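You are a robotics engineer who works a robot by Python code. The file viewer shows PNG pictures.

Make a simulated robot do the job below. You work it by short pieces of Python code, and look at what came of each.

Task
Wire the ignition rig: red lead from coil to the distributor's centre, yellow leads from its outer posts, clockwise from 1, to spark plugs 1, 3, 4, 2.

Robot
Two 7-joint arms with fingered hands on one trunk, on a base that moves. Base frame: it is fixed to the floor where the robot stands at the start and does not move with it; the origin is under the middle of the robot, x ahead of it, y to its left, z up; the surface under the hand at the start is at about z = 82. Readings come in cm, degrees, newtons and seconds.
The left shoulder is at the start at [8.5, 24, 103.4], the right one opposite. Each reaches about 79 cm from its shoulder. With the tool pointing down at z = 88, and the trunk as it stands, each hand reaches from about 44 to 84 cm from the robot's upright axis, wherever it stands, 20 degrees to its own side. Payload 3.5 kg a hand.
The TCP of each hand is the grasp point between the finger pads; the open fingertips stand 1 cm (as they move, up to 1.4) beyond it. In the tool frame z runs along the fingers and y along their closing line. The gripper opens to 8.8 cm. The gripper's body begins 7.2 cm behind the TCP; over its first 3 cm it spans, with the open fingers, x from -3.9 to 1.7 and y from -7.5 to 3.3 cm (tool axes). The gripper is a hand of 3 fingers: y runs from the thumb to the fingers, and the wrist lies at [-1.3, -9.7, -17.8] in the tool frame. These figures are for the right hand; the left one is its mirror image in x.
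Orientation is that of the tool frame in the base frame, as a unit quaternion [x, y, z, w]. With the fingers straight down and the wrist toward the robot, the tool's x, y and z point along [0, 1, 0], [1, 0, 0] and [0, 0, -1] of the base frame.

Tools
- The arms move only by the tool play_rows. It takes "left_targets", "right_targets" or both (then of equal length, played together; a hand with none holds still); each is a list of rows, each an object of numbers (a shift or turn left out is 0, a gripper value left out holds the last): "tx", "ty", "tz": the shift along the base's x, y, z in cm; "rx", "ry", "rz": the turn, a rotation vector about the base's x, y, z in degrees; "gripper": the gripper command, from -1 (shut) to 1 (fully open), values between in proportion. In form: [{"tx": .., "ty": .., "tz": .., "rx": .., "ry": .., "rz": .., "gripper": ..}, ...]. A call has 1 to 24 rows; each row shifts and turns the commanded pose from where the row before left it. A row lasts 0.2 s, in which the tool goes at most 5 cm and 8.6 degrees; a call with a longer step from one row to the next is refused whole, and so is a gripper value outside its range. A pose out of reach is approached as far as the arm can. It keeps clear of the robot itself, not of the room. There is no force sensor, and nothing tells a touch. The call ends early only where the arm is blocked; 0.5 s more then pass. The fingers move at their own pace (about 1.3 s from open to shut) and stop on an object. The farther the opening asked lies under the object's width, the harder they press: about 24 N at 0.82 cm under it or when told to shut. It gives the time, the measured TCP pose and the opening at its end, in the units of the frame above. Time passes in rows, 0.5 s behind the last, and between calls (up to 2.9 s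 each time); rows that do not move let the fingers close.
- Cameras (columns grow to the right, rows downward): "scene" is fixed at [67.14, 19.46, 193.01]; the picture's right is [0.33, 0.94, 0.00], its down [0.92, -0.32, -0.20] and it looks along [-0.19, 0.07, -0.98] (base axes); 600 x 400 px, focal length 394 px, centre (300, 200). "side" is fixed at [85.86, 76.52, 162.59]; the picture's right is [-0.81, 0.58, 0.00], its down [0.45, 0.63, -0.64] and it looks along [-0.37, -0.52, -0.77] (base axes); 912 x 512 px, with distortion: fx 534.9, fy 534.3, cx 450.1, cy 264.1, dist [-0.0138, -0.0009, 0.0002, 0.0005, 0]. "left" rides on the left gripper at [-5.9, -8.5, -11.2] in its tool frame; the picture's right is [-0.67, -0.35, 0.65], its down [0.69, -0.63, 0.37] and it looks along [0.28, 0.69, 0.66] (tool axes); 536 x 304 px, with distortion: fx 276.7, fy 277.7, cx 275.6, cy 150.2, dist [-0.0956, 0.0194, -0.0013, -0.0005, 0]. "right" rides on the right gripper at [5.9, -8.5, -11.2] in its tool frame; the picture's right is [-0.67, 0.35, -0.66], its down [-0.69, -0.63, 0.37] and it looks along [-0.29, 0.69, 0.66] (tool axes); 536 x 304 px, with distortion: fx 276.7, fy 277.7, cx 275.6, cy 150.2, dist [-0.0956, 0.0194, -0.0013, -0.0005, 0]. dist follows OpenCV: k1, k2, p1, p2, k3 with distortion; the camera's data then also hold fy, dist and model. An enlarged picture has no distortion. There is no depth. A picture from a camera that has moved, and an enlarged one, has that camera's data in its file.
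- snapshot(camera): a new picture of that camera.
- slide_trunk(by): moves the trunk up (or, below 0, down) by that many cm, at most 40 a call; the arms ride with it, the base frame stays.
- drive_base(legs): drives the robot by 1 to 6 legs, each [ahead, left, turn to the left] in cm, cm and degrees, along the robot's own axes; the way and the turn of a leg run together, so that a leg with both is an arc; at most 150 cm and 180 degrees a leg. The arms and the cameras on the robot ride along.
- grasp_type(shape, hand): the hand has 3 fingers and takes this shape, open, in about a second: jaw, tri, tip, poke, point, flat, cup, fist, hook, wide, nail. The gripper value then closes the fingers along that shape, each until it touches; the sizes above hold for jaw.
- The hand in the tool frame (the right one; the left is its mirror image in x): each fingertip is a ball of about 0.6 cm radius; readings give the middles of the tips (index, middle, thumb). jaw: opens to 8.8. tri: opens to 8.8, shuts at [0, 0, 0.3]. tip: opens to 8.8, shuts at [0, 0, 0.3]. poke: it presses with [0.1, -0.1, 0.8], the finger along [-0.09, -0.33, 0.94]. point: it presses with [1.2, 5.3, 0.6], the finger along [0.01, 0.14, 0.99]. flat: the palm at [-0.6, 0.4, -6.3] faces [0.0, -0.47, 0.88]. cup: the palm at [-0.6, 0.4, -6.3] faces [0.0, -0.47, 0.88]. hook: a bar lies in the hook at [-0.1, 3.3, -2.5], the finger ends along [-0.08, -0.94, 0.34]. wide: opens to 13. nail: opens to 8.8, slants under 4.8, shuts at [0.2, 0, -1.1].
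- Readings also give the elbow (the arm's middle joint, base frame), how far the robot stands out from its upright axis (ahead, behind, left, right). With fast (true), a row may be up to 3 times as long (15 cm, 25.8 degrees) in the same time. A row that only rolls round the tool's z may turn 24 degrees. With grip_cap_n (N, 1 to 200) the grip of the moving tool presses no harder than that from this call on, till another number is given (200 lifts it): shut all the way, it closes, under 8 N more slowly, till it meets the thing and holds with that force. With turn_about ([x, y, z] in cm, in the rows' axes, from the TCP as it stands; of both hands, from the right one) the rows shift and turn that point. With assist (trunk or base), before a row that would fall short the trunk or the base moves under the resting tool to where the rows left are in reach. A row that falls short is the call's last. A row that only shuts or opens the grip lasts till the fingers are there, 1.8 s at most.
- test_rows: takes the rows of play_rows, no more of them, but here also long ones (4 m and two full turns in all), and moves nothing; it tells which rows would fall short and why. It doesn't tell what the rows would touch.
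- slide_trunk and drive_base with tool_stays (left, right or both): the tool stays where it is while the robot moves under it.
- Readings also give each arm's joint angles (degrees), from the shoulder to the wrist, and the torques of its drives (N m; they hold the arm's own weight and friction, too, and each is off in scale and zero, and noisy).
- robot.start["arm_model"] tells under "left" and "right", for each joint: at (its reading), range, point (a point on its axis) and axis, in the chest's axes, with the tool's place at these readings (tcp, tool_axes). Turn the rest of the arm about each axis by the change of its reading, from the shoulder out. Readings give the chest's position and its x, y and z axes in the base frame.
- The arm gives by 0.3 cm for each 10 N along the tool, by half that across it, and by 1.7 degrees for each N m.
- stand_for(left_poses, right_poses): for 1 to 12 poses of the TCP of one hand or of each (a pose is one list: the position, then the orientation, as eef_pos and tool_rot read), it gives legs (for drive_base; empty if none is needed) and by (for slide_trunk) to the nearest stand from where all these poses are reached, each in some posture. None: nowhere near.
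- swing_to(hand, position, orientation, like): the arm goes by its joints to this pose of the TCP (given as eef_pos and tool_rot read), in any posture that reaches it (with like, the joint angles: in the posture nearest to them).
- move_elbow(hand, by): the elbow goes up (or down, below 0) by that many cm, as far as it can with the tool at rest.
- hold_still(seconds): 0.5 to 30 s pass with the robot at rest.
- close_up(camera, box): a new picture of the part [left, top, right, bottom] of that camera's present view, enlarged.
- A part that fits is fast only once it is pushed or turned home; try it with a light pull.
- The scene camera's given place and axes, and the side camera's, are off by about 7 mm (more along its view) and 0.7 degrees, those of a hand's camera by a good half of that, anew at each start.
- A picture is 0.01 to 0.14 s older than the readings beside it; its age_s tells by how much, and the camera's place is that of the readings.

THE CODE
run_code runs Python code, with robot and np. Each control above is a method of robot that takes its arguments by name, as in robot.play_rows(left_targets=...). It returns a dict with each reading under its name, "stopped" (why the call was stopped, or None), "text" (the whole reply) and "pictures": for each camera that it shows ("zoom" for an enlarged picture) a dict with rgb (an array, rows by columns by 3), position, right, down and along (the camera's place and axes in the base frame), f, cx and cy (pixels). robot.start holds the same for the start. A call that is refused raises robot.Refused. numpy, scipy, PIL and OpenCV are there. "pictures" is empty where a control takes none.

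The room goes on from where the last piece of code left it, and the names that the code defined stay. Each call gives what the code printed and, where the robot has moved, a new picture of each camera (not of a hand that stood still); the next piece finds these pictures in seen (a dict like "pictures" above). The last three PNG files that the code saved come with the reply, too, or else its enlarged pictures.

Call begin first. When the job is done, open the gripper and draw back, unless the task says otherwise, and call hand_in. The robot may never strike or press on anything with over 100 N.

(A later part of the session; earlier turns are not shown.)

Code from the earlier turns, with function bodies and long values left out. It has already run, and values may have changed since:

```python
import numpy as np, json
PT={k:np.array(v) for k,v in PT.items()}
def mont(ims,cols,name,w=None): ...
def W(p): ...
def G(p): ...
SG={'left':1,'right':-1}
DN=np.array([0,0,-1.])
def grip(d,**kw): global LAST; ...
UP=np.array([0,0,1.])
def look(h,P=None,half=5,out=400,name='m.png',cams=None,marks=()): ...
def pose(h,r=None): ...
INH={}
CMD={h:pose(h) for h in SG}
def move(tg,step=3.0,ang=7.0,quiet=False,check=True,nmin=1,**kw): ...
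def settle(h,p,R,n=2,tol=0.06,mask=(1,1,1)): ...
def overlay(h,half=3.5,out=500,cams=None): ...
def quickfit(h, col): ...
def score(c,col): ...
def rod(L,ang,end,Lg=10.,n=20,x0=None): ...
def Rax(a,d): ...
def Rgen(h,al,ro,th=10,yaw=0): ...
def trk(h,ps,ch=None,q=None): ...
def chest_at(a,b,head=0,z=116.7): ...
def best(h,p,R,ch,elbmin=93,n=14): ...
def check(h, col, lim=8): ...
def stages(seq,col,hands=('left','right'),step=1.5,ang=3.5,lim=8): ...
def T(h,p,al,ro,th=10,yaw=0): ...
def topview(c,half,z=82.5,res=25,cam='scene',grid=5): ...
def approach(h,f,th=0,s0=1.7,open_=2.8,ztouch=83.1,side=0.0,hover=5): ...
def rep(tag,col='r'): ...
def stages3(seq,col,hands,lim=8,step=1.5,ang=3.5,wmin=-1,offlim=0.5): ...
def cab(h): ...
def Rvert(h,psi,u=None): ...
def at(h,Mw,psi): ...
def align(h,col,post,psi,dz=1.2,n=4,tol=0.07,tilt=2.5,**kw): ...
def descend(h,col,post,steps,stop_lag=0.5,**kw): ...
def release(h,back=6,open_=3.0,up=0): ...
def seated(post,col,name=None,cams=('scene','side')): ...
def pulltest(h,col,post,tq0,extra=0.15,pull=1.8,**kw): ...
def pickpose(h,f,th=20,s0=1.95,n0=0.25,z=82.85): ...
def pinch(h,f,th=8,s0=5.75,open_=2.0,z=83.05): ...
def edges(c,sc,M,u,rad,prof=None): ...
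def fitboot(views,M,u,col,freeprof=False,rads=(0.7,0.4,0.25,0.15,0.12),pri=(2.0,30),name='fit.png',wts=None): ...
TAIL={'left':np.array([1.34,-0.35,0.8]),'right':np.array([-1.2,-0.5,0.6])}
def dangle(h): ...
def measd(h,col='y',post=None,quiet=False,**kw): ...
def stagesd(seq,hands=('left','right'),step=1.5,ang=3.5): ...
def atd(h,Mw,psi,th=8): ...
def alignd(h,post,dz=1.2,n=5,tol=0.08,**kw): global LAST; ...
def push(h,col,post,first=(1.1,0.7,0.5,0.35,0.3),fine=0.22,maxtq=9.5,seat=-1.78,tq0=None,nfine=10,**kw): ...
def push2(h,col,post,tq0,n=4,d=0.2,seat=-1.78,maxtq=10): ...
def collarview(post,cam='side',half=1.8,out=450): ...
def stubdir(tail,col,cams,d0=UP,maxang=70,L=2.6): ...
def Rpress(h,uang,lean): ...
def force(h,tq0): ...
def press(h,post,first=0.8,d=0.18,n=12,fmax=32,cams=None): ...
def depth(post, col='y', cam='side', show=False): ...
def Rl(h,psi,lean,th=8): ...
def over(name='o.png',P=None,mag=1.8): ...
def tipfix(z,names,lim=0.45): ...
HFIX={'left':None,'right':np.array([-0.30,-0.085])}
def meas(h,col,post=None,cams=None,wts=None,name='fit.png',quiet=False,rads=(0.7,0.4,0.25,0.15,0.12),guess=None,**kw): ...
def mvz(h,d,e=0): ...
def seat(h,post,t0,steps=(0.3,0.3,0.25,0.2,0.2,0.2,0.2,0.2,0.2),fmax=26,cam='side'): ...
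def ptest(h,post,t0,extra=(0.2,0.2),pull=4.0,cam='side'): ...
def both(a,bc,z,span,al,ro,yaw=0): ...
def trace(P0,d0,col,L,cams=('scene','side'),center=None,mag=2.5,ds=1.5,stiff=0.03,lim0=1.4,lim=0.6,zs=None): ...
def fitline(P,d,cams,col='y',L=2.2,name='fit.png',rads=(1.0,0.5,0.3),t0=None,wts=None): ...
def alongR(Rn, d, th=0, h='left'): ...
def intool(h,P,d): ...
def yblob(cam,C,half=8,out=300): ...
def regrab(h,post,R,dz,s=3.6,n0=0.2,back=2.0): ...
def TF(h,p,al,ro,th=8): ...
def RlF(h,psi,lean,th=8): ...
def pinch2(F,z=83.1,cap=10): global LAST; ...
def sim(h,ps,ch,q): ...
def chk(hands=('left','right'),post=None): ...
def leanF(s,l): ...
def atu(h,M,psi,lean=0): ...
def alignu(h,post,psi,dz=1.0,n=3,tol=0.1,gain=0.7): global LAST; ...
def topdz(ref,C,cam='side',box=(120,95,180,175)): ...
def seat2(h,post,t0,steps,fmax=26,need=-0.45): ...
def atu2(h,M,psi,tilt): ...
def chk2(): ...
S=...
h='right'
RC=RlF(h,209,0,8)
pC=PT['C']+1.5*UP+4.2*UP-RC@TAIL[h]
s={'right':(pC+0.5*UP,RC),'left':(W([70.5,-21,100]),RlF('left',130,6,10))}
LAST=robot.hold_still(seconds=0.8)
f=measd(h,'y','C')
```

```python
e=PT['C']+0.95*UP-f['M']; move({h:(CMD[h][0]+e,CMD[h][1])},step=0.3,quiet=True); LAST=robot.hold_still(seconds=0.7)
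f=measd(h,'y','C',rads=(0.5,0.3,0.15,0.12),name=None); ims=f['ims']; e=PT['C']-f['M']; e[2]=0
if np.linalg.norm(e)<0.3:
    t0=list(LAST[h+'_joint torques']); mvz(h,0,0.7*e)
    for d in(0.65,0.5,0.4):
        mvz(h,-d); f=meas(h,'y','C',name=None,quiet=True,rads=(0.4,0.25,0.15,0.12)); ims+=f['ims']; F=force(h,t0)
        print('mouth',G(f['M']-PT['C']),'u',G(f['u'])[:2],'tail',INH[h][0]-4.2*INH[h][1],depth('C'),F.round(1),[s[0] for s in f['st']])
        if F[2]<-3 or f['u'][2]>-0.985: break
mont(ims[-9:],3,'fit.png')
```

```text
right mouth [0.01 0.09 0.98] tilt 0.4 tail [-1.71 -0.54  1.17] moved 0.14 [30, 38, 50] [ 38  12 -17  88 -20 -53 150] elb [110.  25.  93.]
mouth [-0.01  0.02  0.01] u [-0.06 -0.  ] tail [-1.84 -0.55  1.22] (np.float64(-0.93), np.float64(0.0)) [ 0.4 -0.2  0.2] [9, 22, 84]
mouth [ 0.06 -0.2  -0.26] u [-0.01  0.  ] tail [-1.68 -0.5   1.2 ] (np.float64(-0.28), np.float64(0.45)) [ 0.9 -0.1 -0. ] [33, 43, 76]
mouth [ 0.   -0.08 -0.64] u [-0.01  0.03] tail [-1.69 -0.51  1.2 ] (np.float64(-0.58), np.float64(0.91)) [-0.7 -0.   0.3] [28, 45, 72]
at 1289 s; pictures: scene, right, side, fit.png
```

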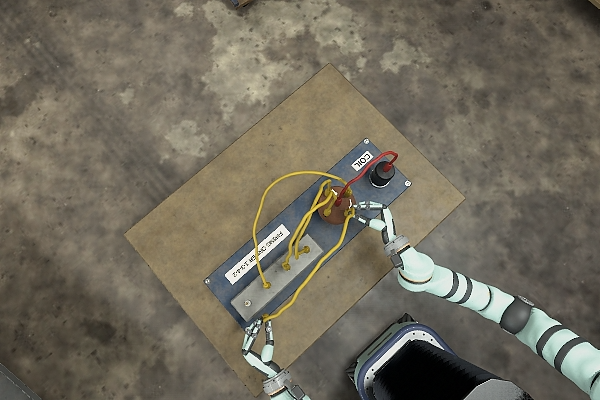

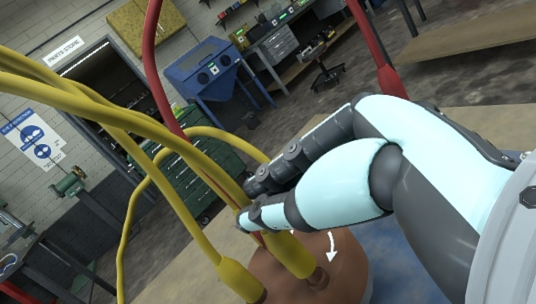

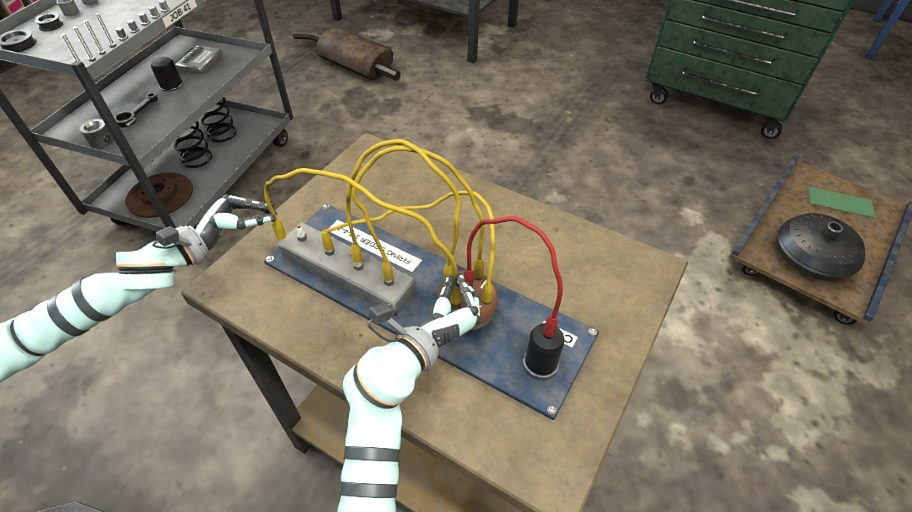

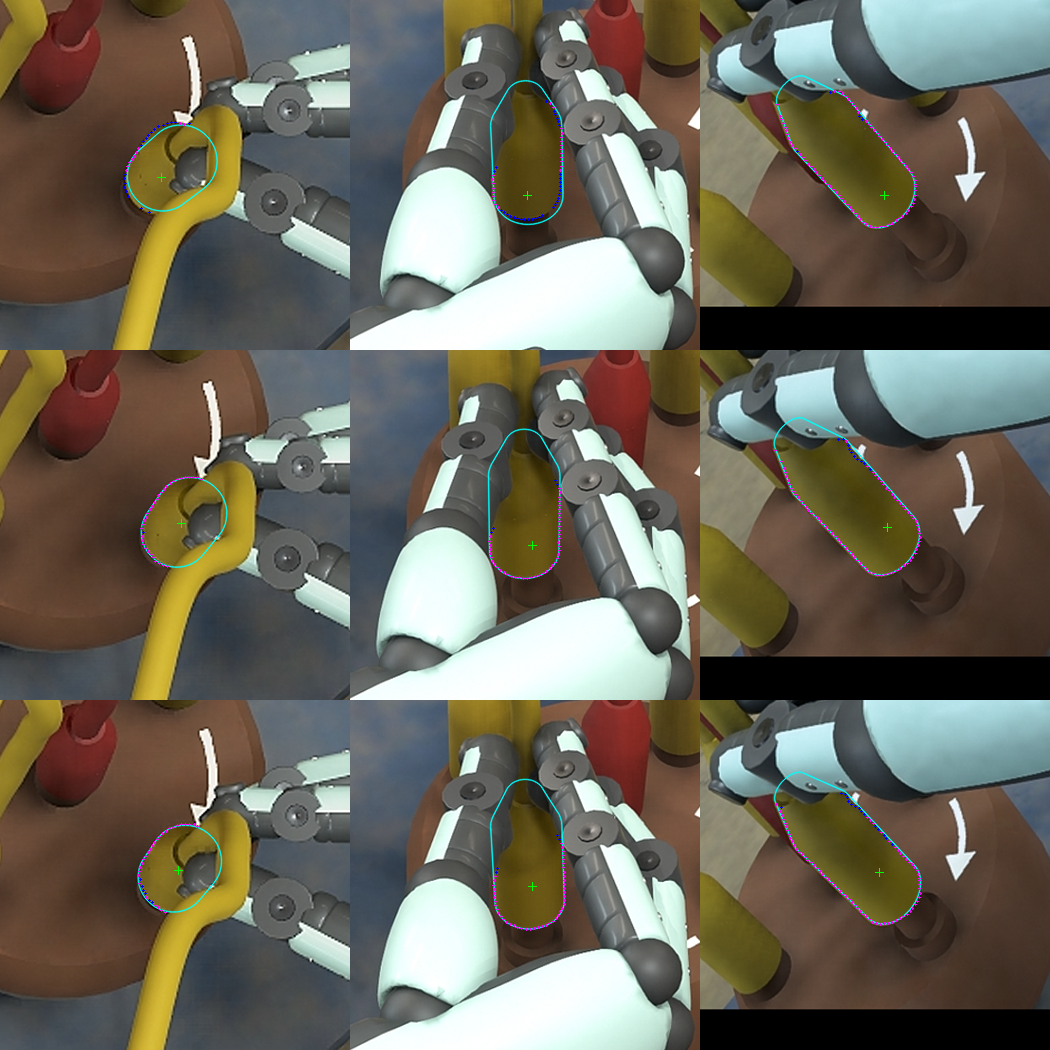

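```python
for d in(0.3,0.25,0.2,0.2,0.2):
    mvz(h,-d); F=force(h,t0); dp=depth('C'); print(dp,F.round(1),LAST['right_fingertips'])
    if dp[0]<-1.15 and dp[1]>0.5 or F[2]<-9: break
ims=look(h,PT['C']+1.5*UP,half=4,out=400)
```

```text
(np.float64(-0.73), np.float64(1.28)) [ 1.3  0.4 -2.6] [[0.72, 0.3, 0.44], [-0.62, 0.18, 0.49], [0.08, -1.17, 0.49]]
(np.float64(-0.75), np.float64(1.24)) [ 1.3  0.2 -3.6] [[0.78, 0.15, 0.27], [-0.9, 0.12, 0.48], [0.08, -1.17, 0.49]]
(np.float64(-0.63), np.float64(0.58)) [-0.7  0.3  0.1] [[0.88, 0.37, 0.4], [-0.78, -0.29, 0.29], [0.09, -0.86, 0.35]]
(np.float64(-0.63), np.float64(0.53)) [ 2.5  0.1 -0.4] [[0.88, 0.37, 0.4], [-0.78, -0.29, 0.29], [-0.05, -0.68, 0.39]]
(np.float64(-0.63), np.float64(0.53)) [ 1.9 -0.1 -0.7] [[0.88, 0.37, 0.4], [-0.78, -0.29, 0.29], [-0.05, -0.68, 0.39]]
at 1294 s; pictures: scene, right, side, m.png
```

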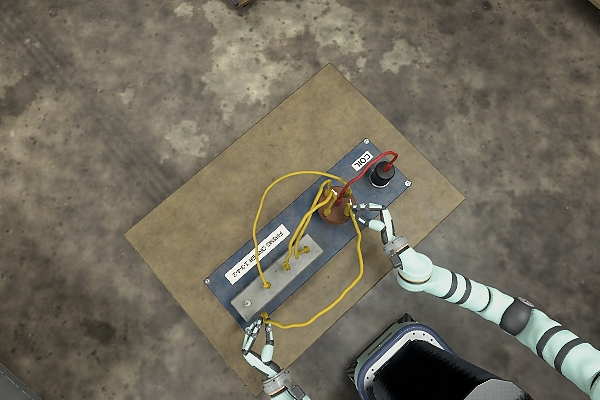

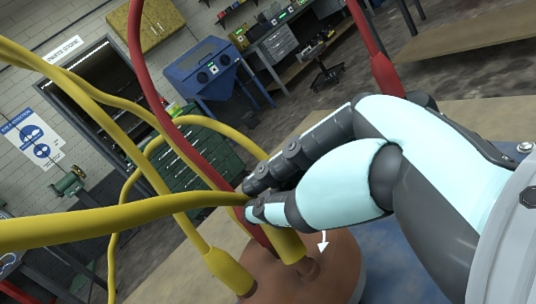

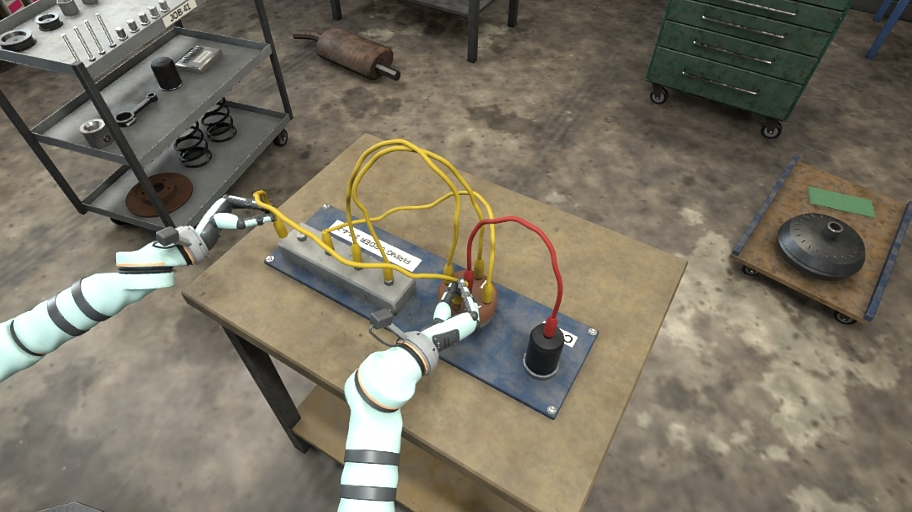

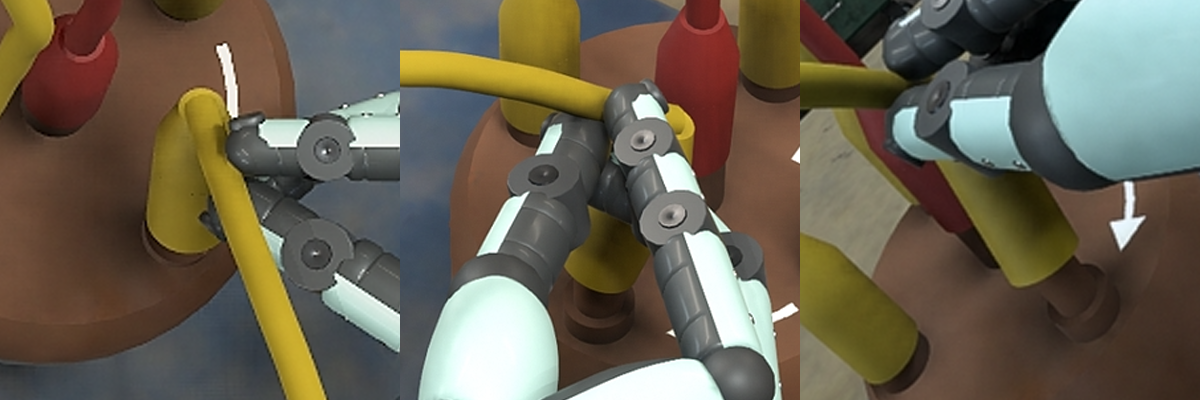

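```python
ug=W([0.15,-0.3,-0.94]); ug/=np.linalg.norm(ug)
f=meas(h,'y','C',guess=(PT['C']-0.6*UP,ug),rads=(0.7,0.4,0.25,0.15,0.12)); tail=f['M']-4.2*f['u']; print('tail-post',G(tail-PT['C']),'tcp',G(pose(h)[0]-PT['C']))
f1=meas('left','y',name=None); print(LAST['left_fingertips'])
```

```text
right mouth-post [ 0.02 -0.03 -0.61] uw [ 0.3  -0.23 -0.93] tilt 22.0 u [-0.94 -0.35 -0.02] tail [-0.8  1.1  1.7] [(47, 52), (30, 32), (38, 65)] fix [array([-0.2 , -0.09])] tq [3.96, -0.25, 0.4, -0.01]
tail-post [-1.23  0.92  3.29] tcp [0.68 0.73 4.31]
left mouth [ 69.59 -20.7   93.99] uw [-0.11 -0.05 -0.99] tilt 7.0 u [0.99 0.04 0.13] tail [ 1.61 -0.49  1.08] [(19, 39), (83, 84), (56, 60)] fix [] tq [5.53, -0.19, 0.24, -0.11]
[[-0.73, 0.22, 0.39], [0.77, 0.23, 0.49], [-0.05, -1.43, 0.39]]
at 1294 s; pictures: fit.png
```

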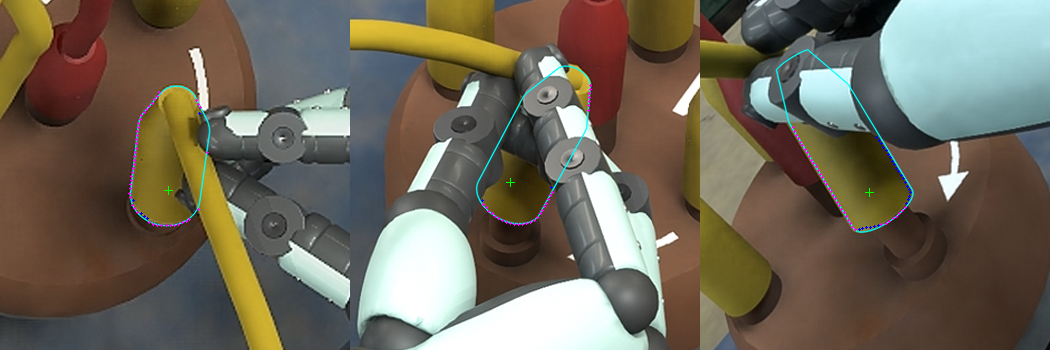

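```python
Rc=CMD[h][1]; zt=Rc[:,2].copy(); zt[2]=0; zt/=np.linalg.norm(zt)
move({h:(CMD[h][0]-0.6*zt,Rc)},step=0.2,quiet=True,check=False); f=meas(h,'y','C',guess=(f['M'],f['u']),name=None); ims=f['ims']; print(LAST['right_fingertips'])
grip({h:3.2},grip_cap_n=10); LAST=robot.hold_still(seconds=1.0)
f=meas(h,'y','C',guess=(f['M'],f['u']),name=None); mont(ims+f['ims'],3,'fit.png')
```

```text
right mouth-post [ 0.   -0.02 -0.74] uw [ 0.22 -0.28 -0.94] tilt 20.5 u [-0.93 -0.35  0.08] tail [-0.67  1.1   2.14] [(62, 68), (4, 25), (25, 64)] fix [array([-0.2 , -0.09])] tq [4.2, -0.2, 0.35, -0.05]
[[0.88, 0.37, 0.4], [-0.77, -0.27, 0.31], [-0.05, -0.68, 0.39]]
right w 3.02 [[0.78, 2.22, 0.27], [-0.63, 2.19, 0.43], [-0.07, -2.34, 0.32]]
right mouth-post [-0.25 -0.09 -0.31] uw [ 0.03  0.   -1.  ] tilt 2.0 u [-0.99 -0.02  0.11] tail [ 0.05 -0.21  2.2 ] [(57, 58), (75, 75), (24, 24)] fix [array([-0.2 , -0.09])] tq [4.3, -0.31, 0.43, -0.01]
at 1297 s; pictures: scene, right, side, fit.png
```

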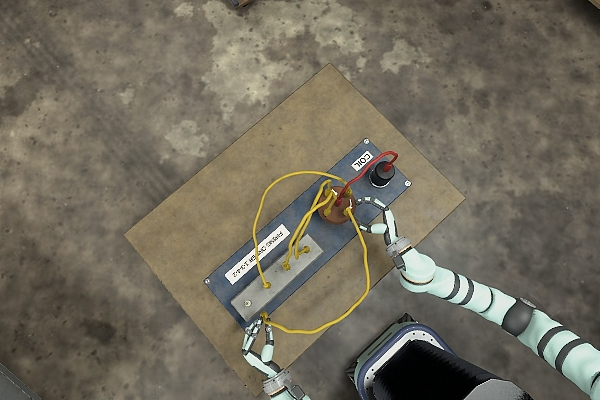

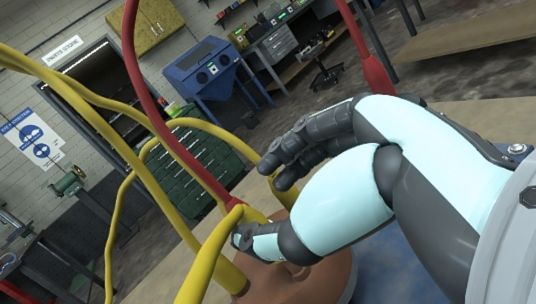

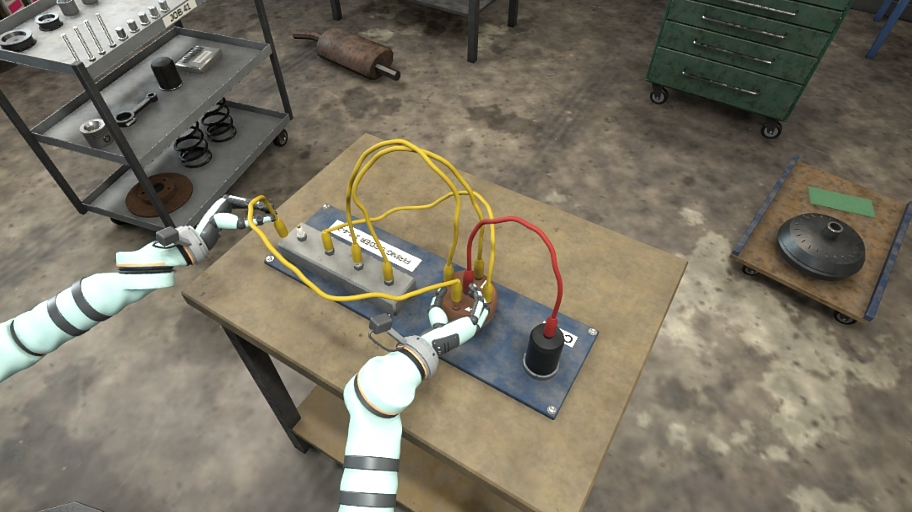

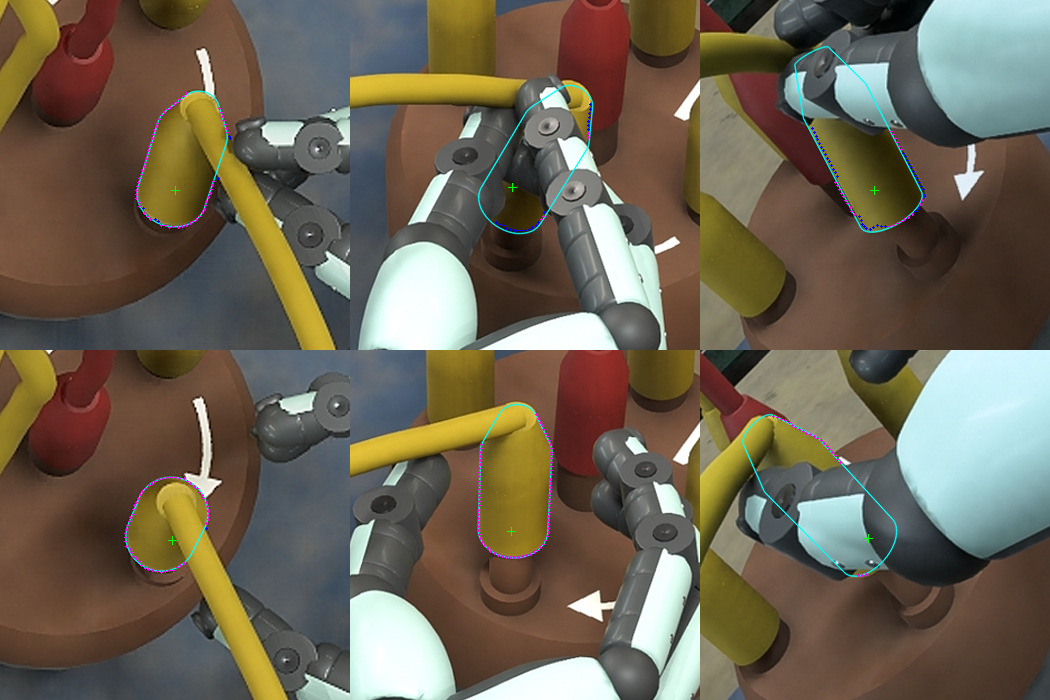

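```python
mvz(h,-1.0); LAST=robot.hold_still(seconds=0.5)
f=meas(h,'y','C',guess=(f['M']-0.2*UP,f['u'])); print(depth('C'))
```

```text
right mouth-post [ 0.01  0.01 -0.62] uw [ 0.16  0.01 -0.99] tilt 9.5 u [-1.   -0.08 -0.  ] tail [ 0.49 -0.09  2.14] [(53, 62), (77, 77), (8, 25)] fix [array([-0.2 , -0.09])] tq [4.22, -0.28, 0.39, -0.05]
(np.float64(-0.53), np.float64(1.3))
at 1299 s; pictures: scene, right, side, fit.png
```

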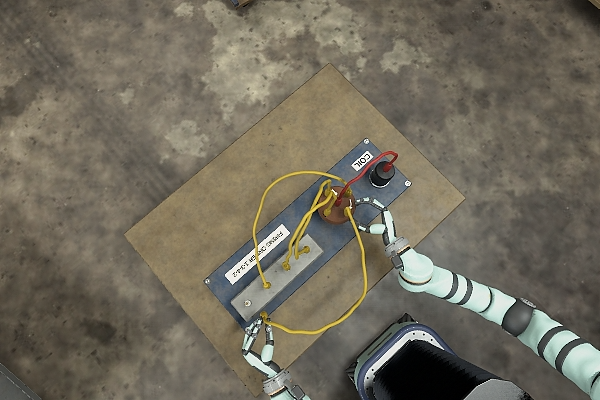

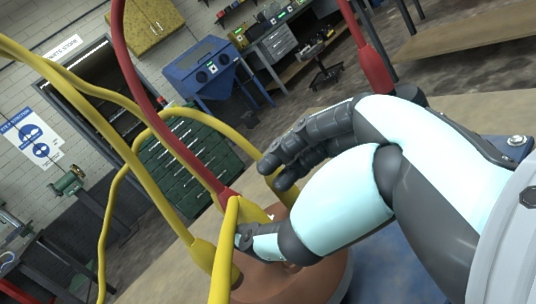

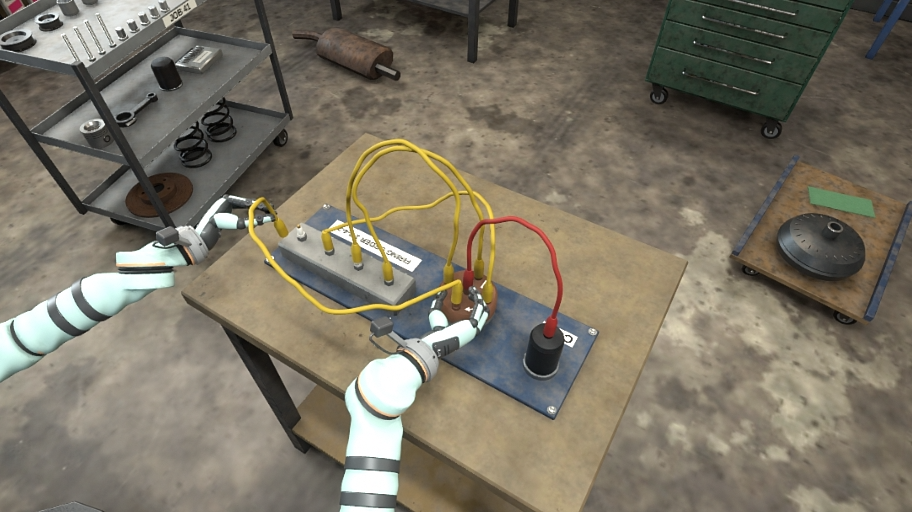

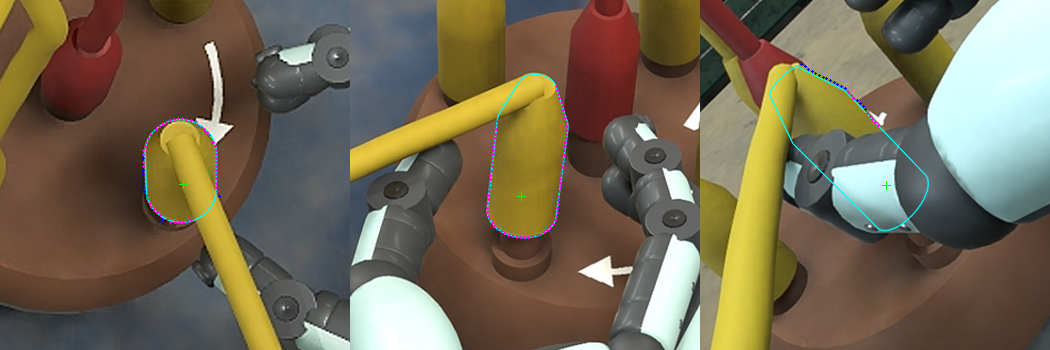

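```python
print(G(pose(h)[0]-PT['C']))
move({h:(CMD[h][0]-0.45*UP,CMD[h][1])},step=0.3,quiet=True,check=False)
move({h:(CMD[h][0]+1.62*zt,CMD[h][1])},step=0.3,quiet=True,check=False); LAST=robot.hold_still(seconds=0.5)
f=meas(h,'y','C',guess=(f['M'],f['u']),rads=(0.5,0.3,0.15,0.12)); print(G(pose(h)[0]-PT['C']),LAST['right_fingertips'])
```

```text
[1.18 1.12 3.34]
right mouth-post [ 0.03  0.01 -0.6 ] uw [ 0.37 -0.01 -0.93] tilt 21.7 u [-0.96 -0.2  -0.18] tail [0.6  0.39 1.39] [(53, 66), (81, 83), (9, 32)] fix [array([-0.2 , -0.09])] tq [4.19, -0.3, 0.38, -0.02]
[-0.06  0.43  2.91] [[0.78, 2.22, 0.27], [-0.63, 2.19, 0.43], [-0.07, -2.34, 0.32]]
at 1302 s; pictures: scene, right, side, fit.png
```

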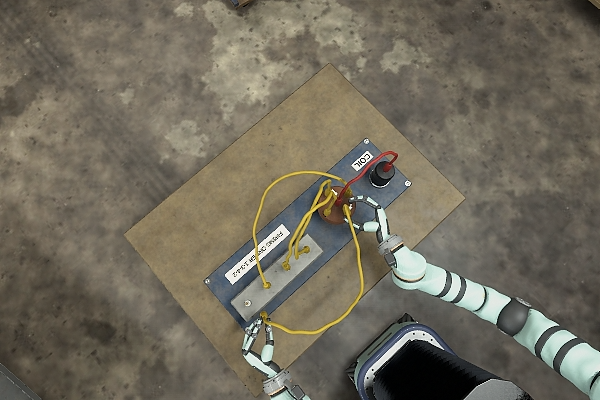

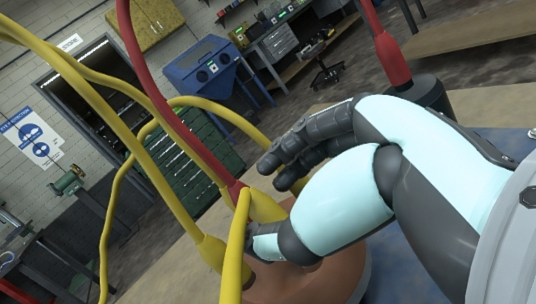

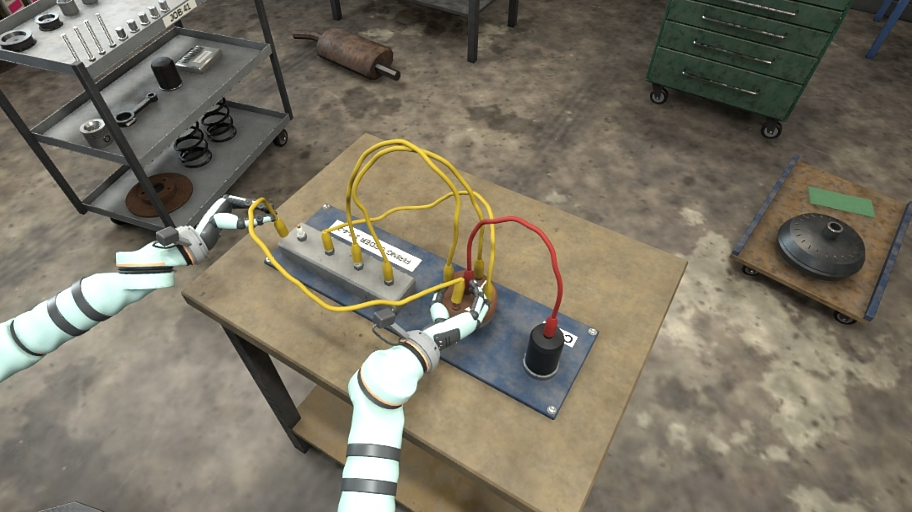

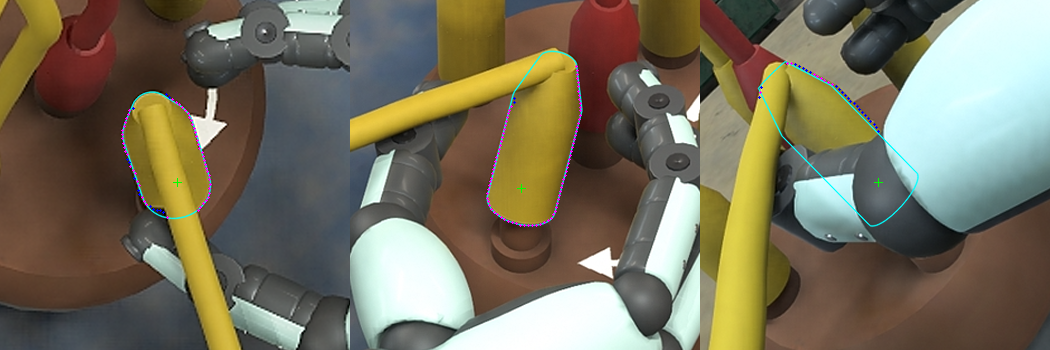

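```python
Rc=CMD[h][1]
move({h:(CMD[h][0]-0.3*UP,Rc)},step=0.3,quiet=True,check=False); grip({h:2.6})
move({h:(CMD[h][0]+0.9*zt+0.2*Rc[:,1],Rc)},step=0.3,quiet=True,check=False); LAST=robot.hold_still(seconds=0.5)
f=meas(h,'y','C',guess=(f['M'],f['u']),rads=(0.5,0.3,0.15,0.12)); print(G(pose(h)[0]-PT['C']),LAST['right_fingertips'],intool(h,f['M'],f['u']))
```

```text
right w 2.49 [[0.6, 1.83, 0.42], [-0.79, 1.76, 0.29], [0.05, -1.62, 0.27]]
right mouth-post [ 0.03  0.01 -0.6 ] uw [ 0.36 -0.03 -0.93] tilt 21.1 u [-0.97 -0.2  -0.16] tail [1.02 0.18 0.26] [(49, 55), (81, 83), (18, 30)] fix [array([-0.2 , -0.09])] tq [4.15, -0.3, 0.36, -0.04]
[-1.05  0.17  2.34] [[0.75, 1.93, 0.32], [-0.77, 1.91, 0.31], [-0.02, -2.09, 0.21]] (array([ 0.  , -0.04,  0.08]), array([0.97, 0.2 , 0.16]))
at 1306 s; pictures: scene, right, side, fit.png
```

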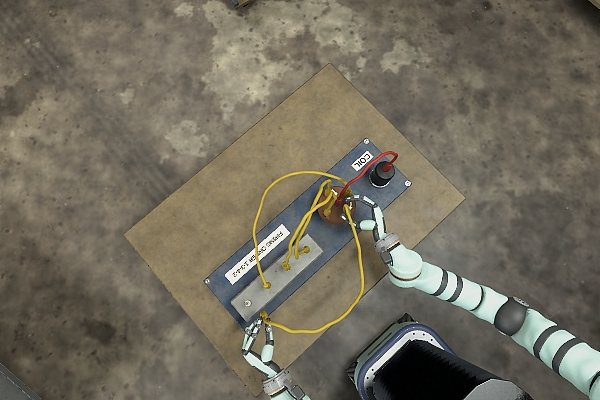

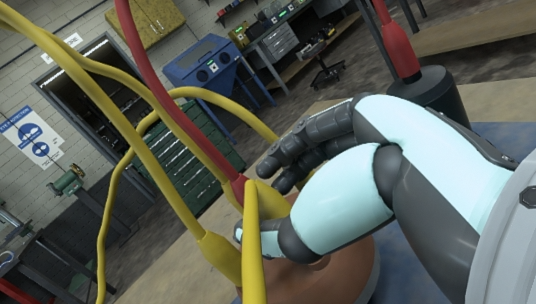

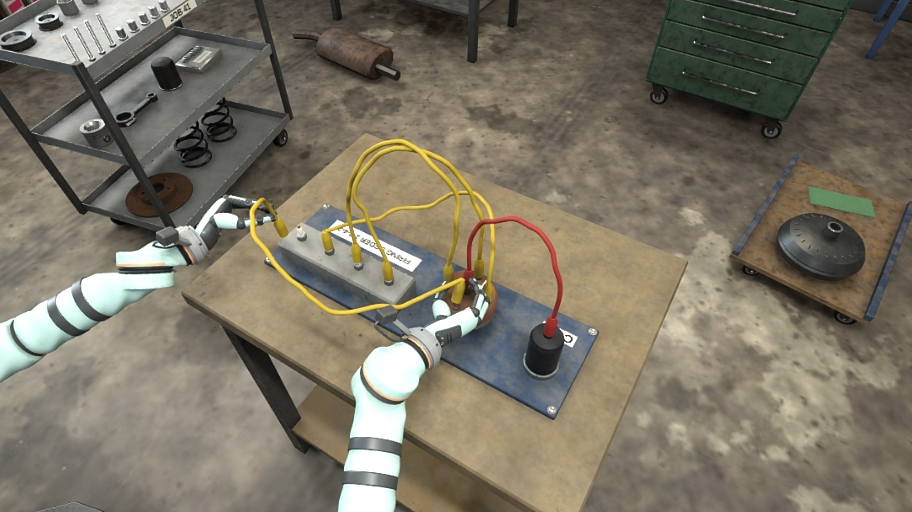

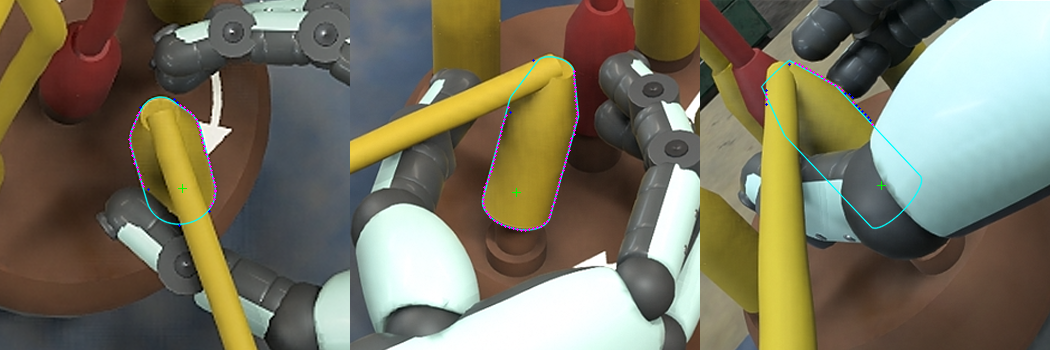

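```python
move({h:(CMD[h][0]+0.25*UP-0.25*zt,Rc)},step=0.3,quiet=True,check=False)
grip({h:0},grip_cap_n=12); LAST=robot.hold_still(seconds=0.5)
f=meas(h,'y','C',guess=(f['M'],f['u']),rads=(0.5,0.3,0.15,0.12),name=None); ims=f['ims']; print(intool(h,f['M'],f['u']))
Q=f['M']-3.45*f['u']; e=PT['C']-Q; e[2]=0.12; print(G(e))
move({h:(CMD[h][0]+e,Rc)},step=0.25,quiet=True,check=False); LAST=robot.hold_still(seconds=0.5)
f=meas(h,'y','C',guess=(PT['C']-0.65*UP,DN),rads=(0.5,0.3,0.15,0.12),name=None); mont(ims+f['ims'],3,'fit.png'); print(intool(h,f['M'],f['u']),LAST['right_fingertips'],depth('C'))
```

```text
right w 1.21 [[0.67, 1.0, 0.37], [-0.71, 1.17, 0.34], [-0.09, -1.28, 0.25]]
right mouth-post [ 0.03  0.03 -0.63] uw [ 0.33  0.02 -0.94] tilt 19.3 u [-0.98 -0.14 -0.16] tail [ 0.64 -0.01  0.58] [(29, 36), (69, 74), (16, 38)] fix [array([-0.2 , -0.09])] tq [3.98, -0.24, 0.37, -0.03]
(array([ 0.  , -0.1 ,  0.48]), array([0.98, 0.14, 0.16]))
[1.11 0.05 0.12]
right mouth-post [ 0.01  0.01 -0.74] uw [ 0.03 -0.01 -1.  ] tilt 1.7 u [-0.99 -0.02  0.12] tail [ 0.53 -0.08  0.4 ] [(25, 37), (48, 54), (28, 38)] fix [array([-0.2 , -0.09])] tq [4.2, -0.22, 0.46, -0.02]
(array([ 0.  , -0.09,  0.46]), array([ 0.99,  0.02, -0.12])) [[0.71, 0.8, 0.16], [-0.82, 1.09, 0.28], [-0.02, -1.13, 0.25]] (np.float64(-0.78), np.float64(1.38))
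at 1310 s; pictures: scene, right, side, fit.png
```

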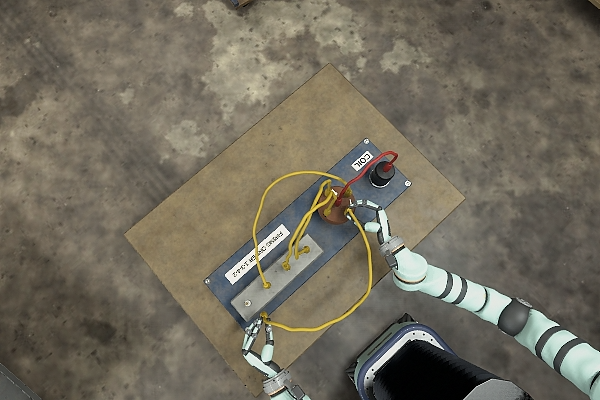

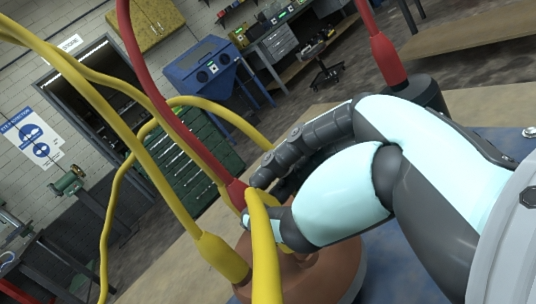

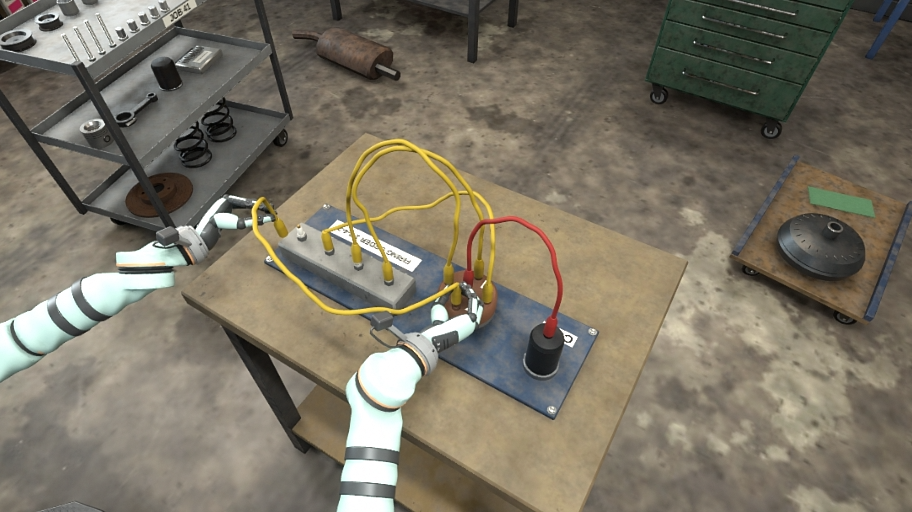

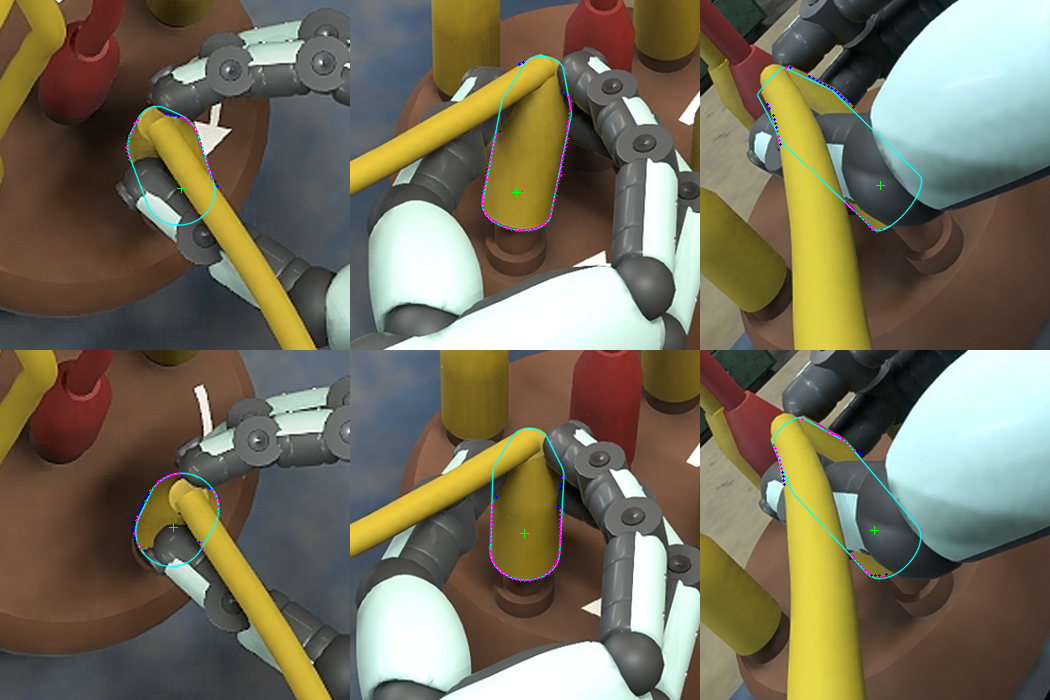

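```python
mvz(h,0.1); t0=list(LAST[h+'_joint torques']); grip({h:0},grip_cap_n=22); print(LAST['left_fingertips'])
ok=seat(h,'C',t0,steps=(0.4,0.35,0.3,0.3,0.25,0.2,0.2,0.2,0.2,0.2,0.2))
```

```text
right w 0.84 [[0.74, 0.77, 0.25], [-0.75, 0.99, 0.35], [0.03, -1.02, 0.22]]
[[-0.73, 0.22, 0.39], [0.9, 0.19, 0.59], [-0.05, -1.43, 0.39]]
  cmd -0.40 hand -0.17 depth (np.float64(-0.93), np.float64(1.39)) slip -0.06 F [ 2.8 -2.1 -6.6] w 0.79
  cmd -0.75 hand -0.56 depth (np.float64(-1.28), np.float64(1.45)) slip -0.02 F [ 3.4 -1.5 -6.7] w 0.78
  cmd -1.05 hand -0.64 depth (np.float64(-1.4), np.float64(1.49)) slip -0.06 F [ 4.7 -0.9 -8.9] w 0.78
  cmd -1.35 hand -0.76 depth (np.float64(-1.5), np.float64(1.52)) slip -0.04 F [  4.1  -2.2 -12.4] w 0.8
  cmd -1.60 hand -0.91 depth (np.float64(-1.55), np.float64(1.5)) slip 0.06 F [  3.8  -2.8 -14.8] w 0.8
  cmd -1.80 hand -1.05 depth (np.float64(-1.85), np.float64(1.34)) slip -0.10 F [  2.1  -3.  -11.7] w 0.8
at 1316 s; pictures: scene, right, side, fit.png
```

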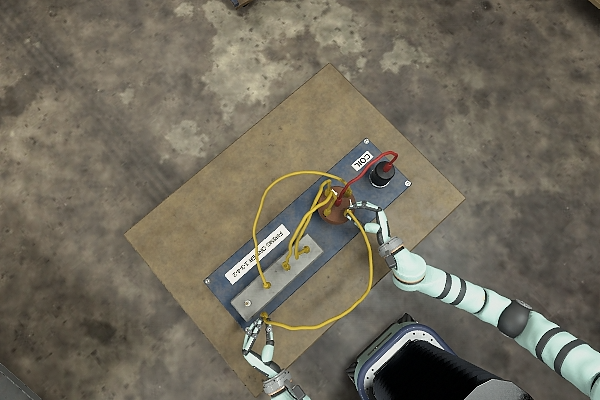

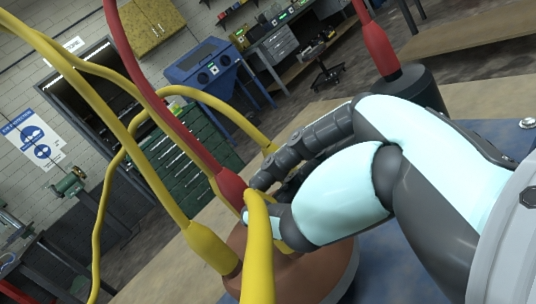

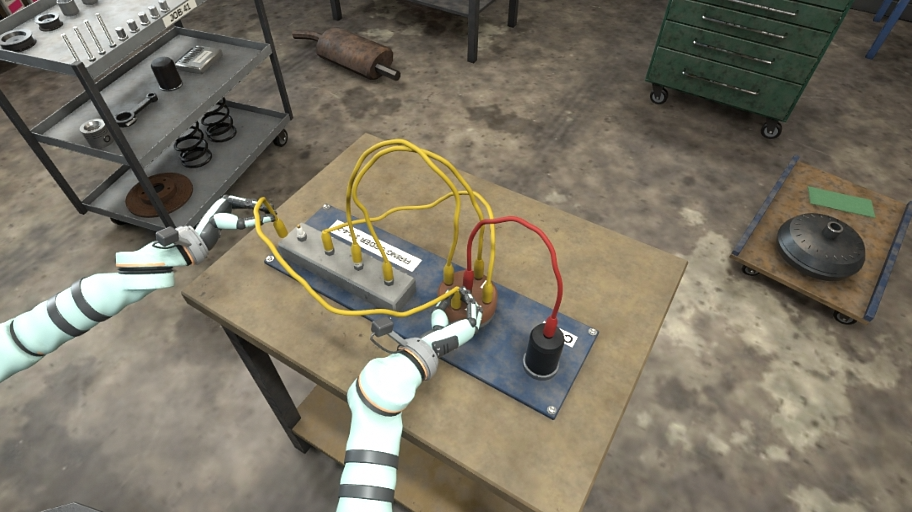

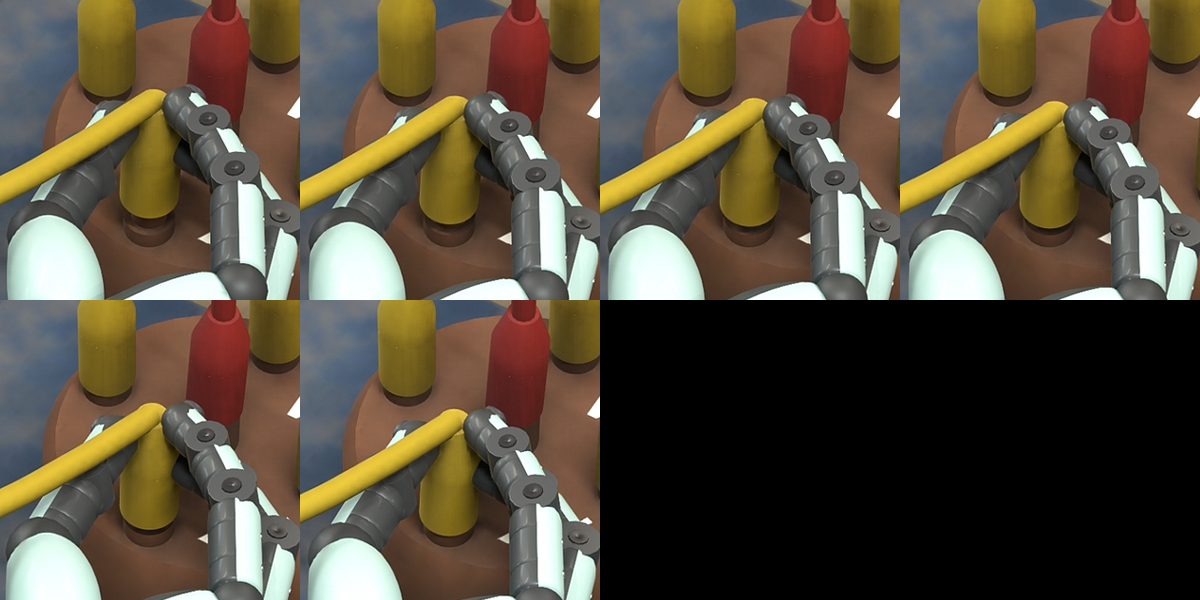

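```python
print(ptest(h,'C',t0,extra=(0.2,),pull=3.5)); mvz(h,-0.2); grip({h:0},grip_cap_n=10)
h='left'; f=meas(h,'y',name=None)
s=atu(h,PT['p4']+1.7*UP,135); trk(h,[s,atu(h,PT['p4']-2.5*UP,135)])
move({h:s},step=0.7,ang=2,quiet=True); LAST=robot.hold_still(seconds=0.7); HFIX[h]=None
f=meas(h,'y','p4'); print(LAST['left_fingertips'])
```

```text
extra (np.float64(-1.93), np.float64(1.22)) [  4.6  -2.9 -14.3]
  pull [-0.2 -2.9  4.6] steps 3 depth (np.float64(-1.93), np.float64(1.25))
True
right w 0.68 [[0.74, 0.73, 0.39], [-0.78, 1.05, 0.4], [-0.1, -1.09, 0.17]]
left mouth [ 69.45 -20.73  94.04] uw [-0.13 -0.07 -0.99] tilt 8.5 u [0.99 0.07 0.13] tail [ 1.58 -0.49  1.1 ] [(25, 41), (81, 81), (39, 56)] fix [] tq [5.63, -0.2, 0.23, -0.1]
   [ 65. -24.  98.] [ 36.  34. -19.  85.   9. -30. 136.] step 4 marg 35 elb [111. -39.  96.] wr [ 84. -29. 100.]
   [ 65. -24.  94.] [ 34.  30. -18.  79.   2. -23. 134.] step 3 marg 36 elb [112. -38.  95.] wr [ 84. -29.  96.]
left mouth-post [-0.27 -0.27  1.68] uw [-0.03 -0.   -1.  ] tilt 1.6 u [0.99 0.09 0.15] tail [ 1.59 -0.56  1.23] [(34, 40), (88, 90), (47, 56)] fix [array([-0.16, -0.04])] tq [5.54, -0.17, 0.23, -0.11]
[[-0.73, 0.22, 0.39], [0.9, 0.19, 0.59], [-0.05, -1.43, 0.39]]
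at 1324 s; pictures: scene, left, side, fit.png
```

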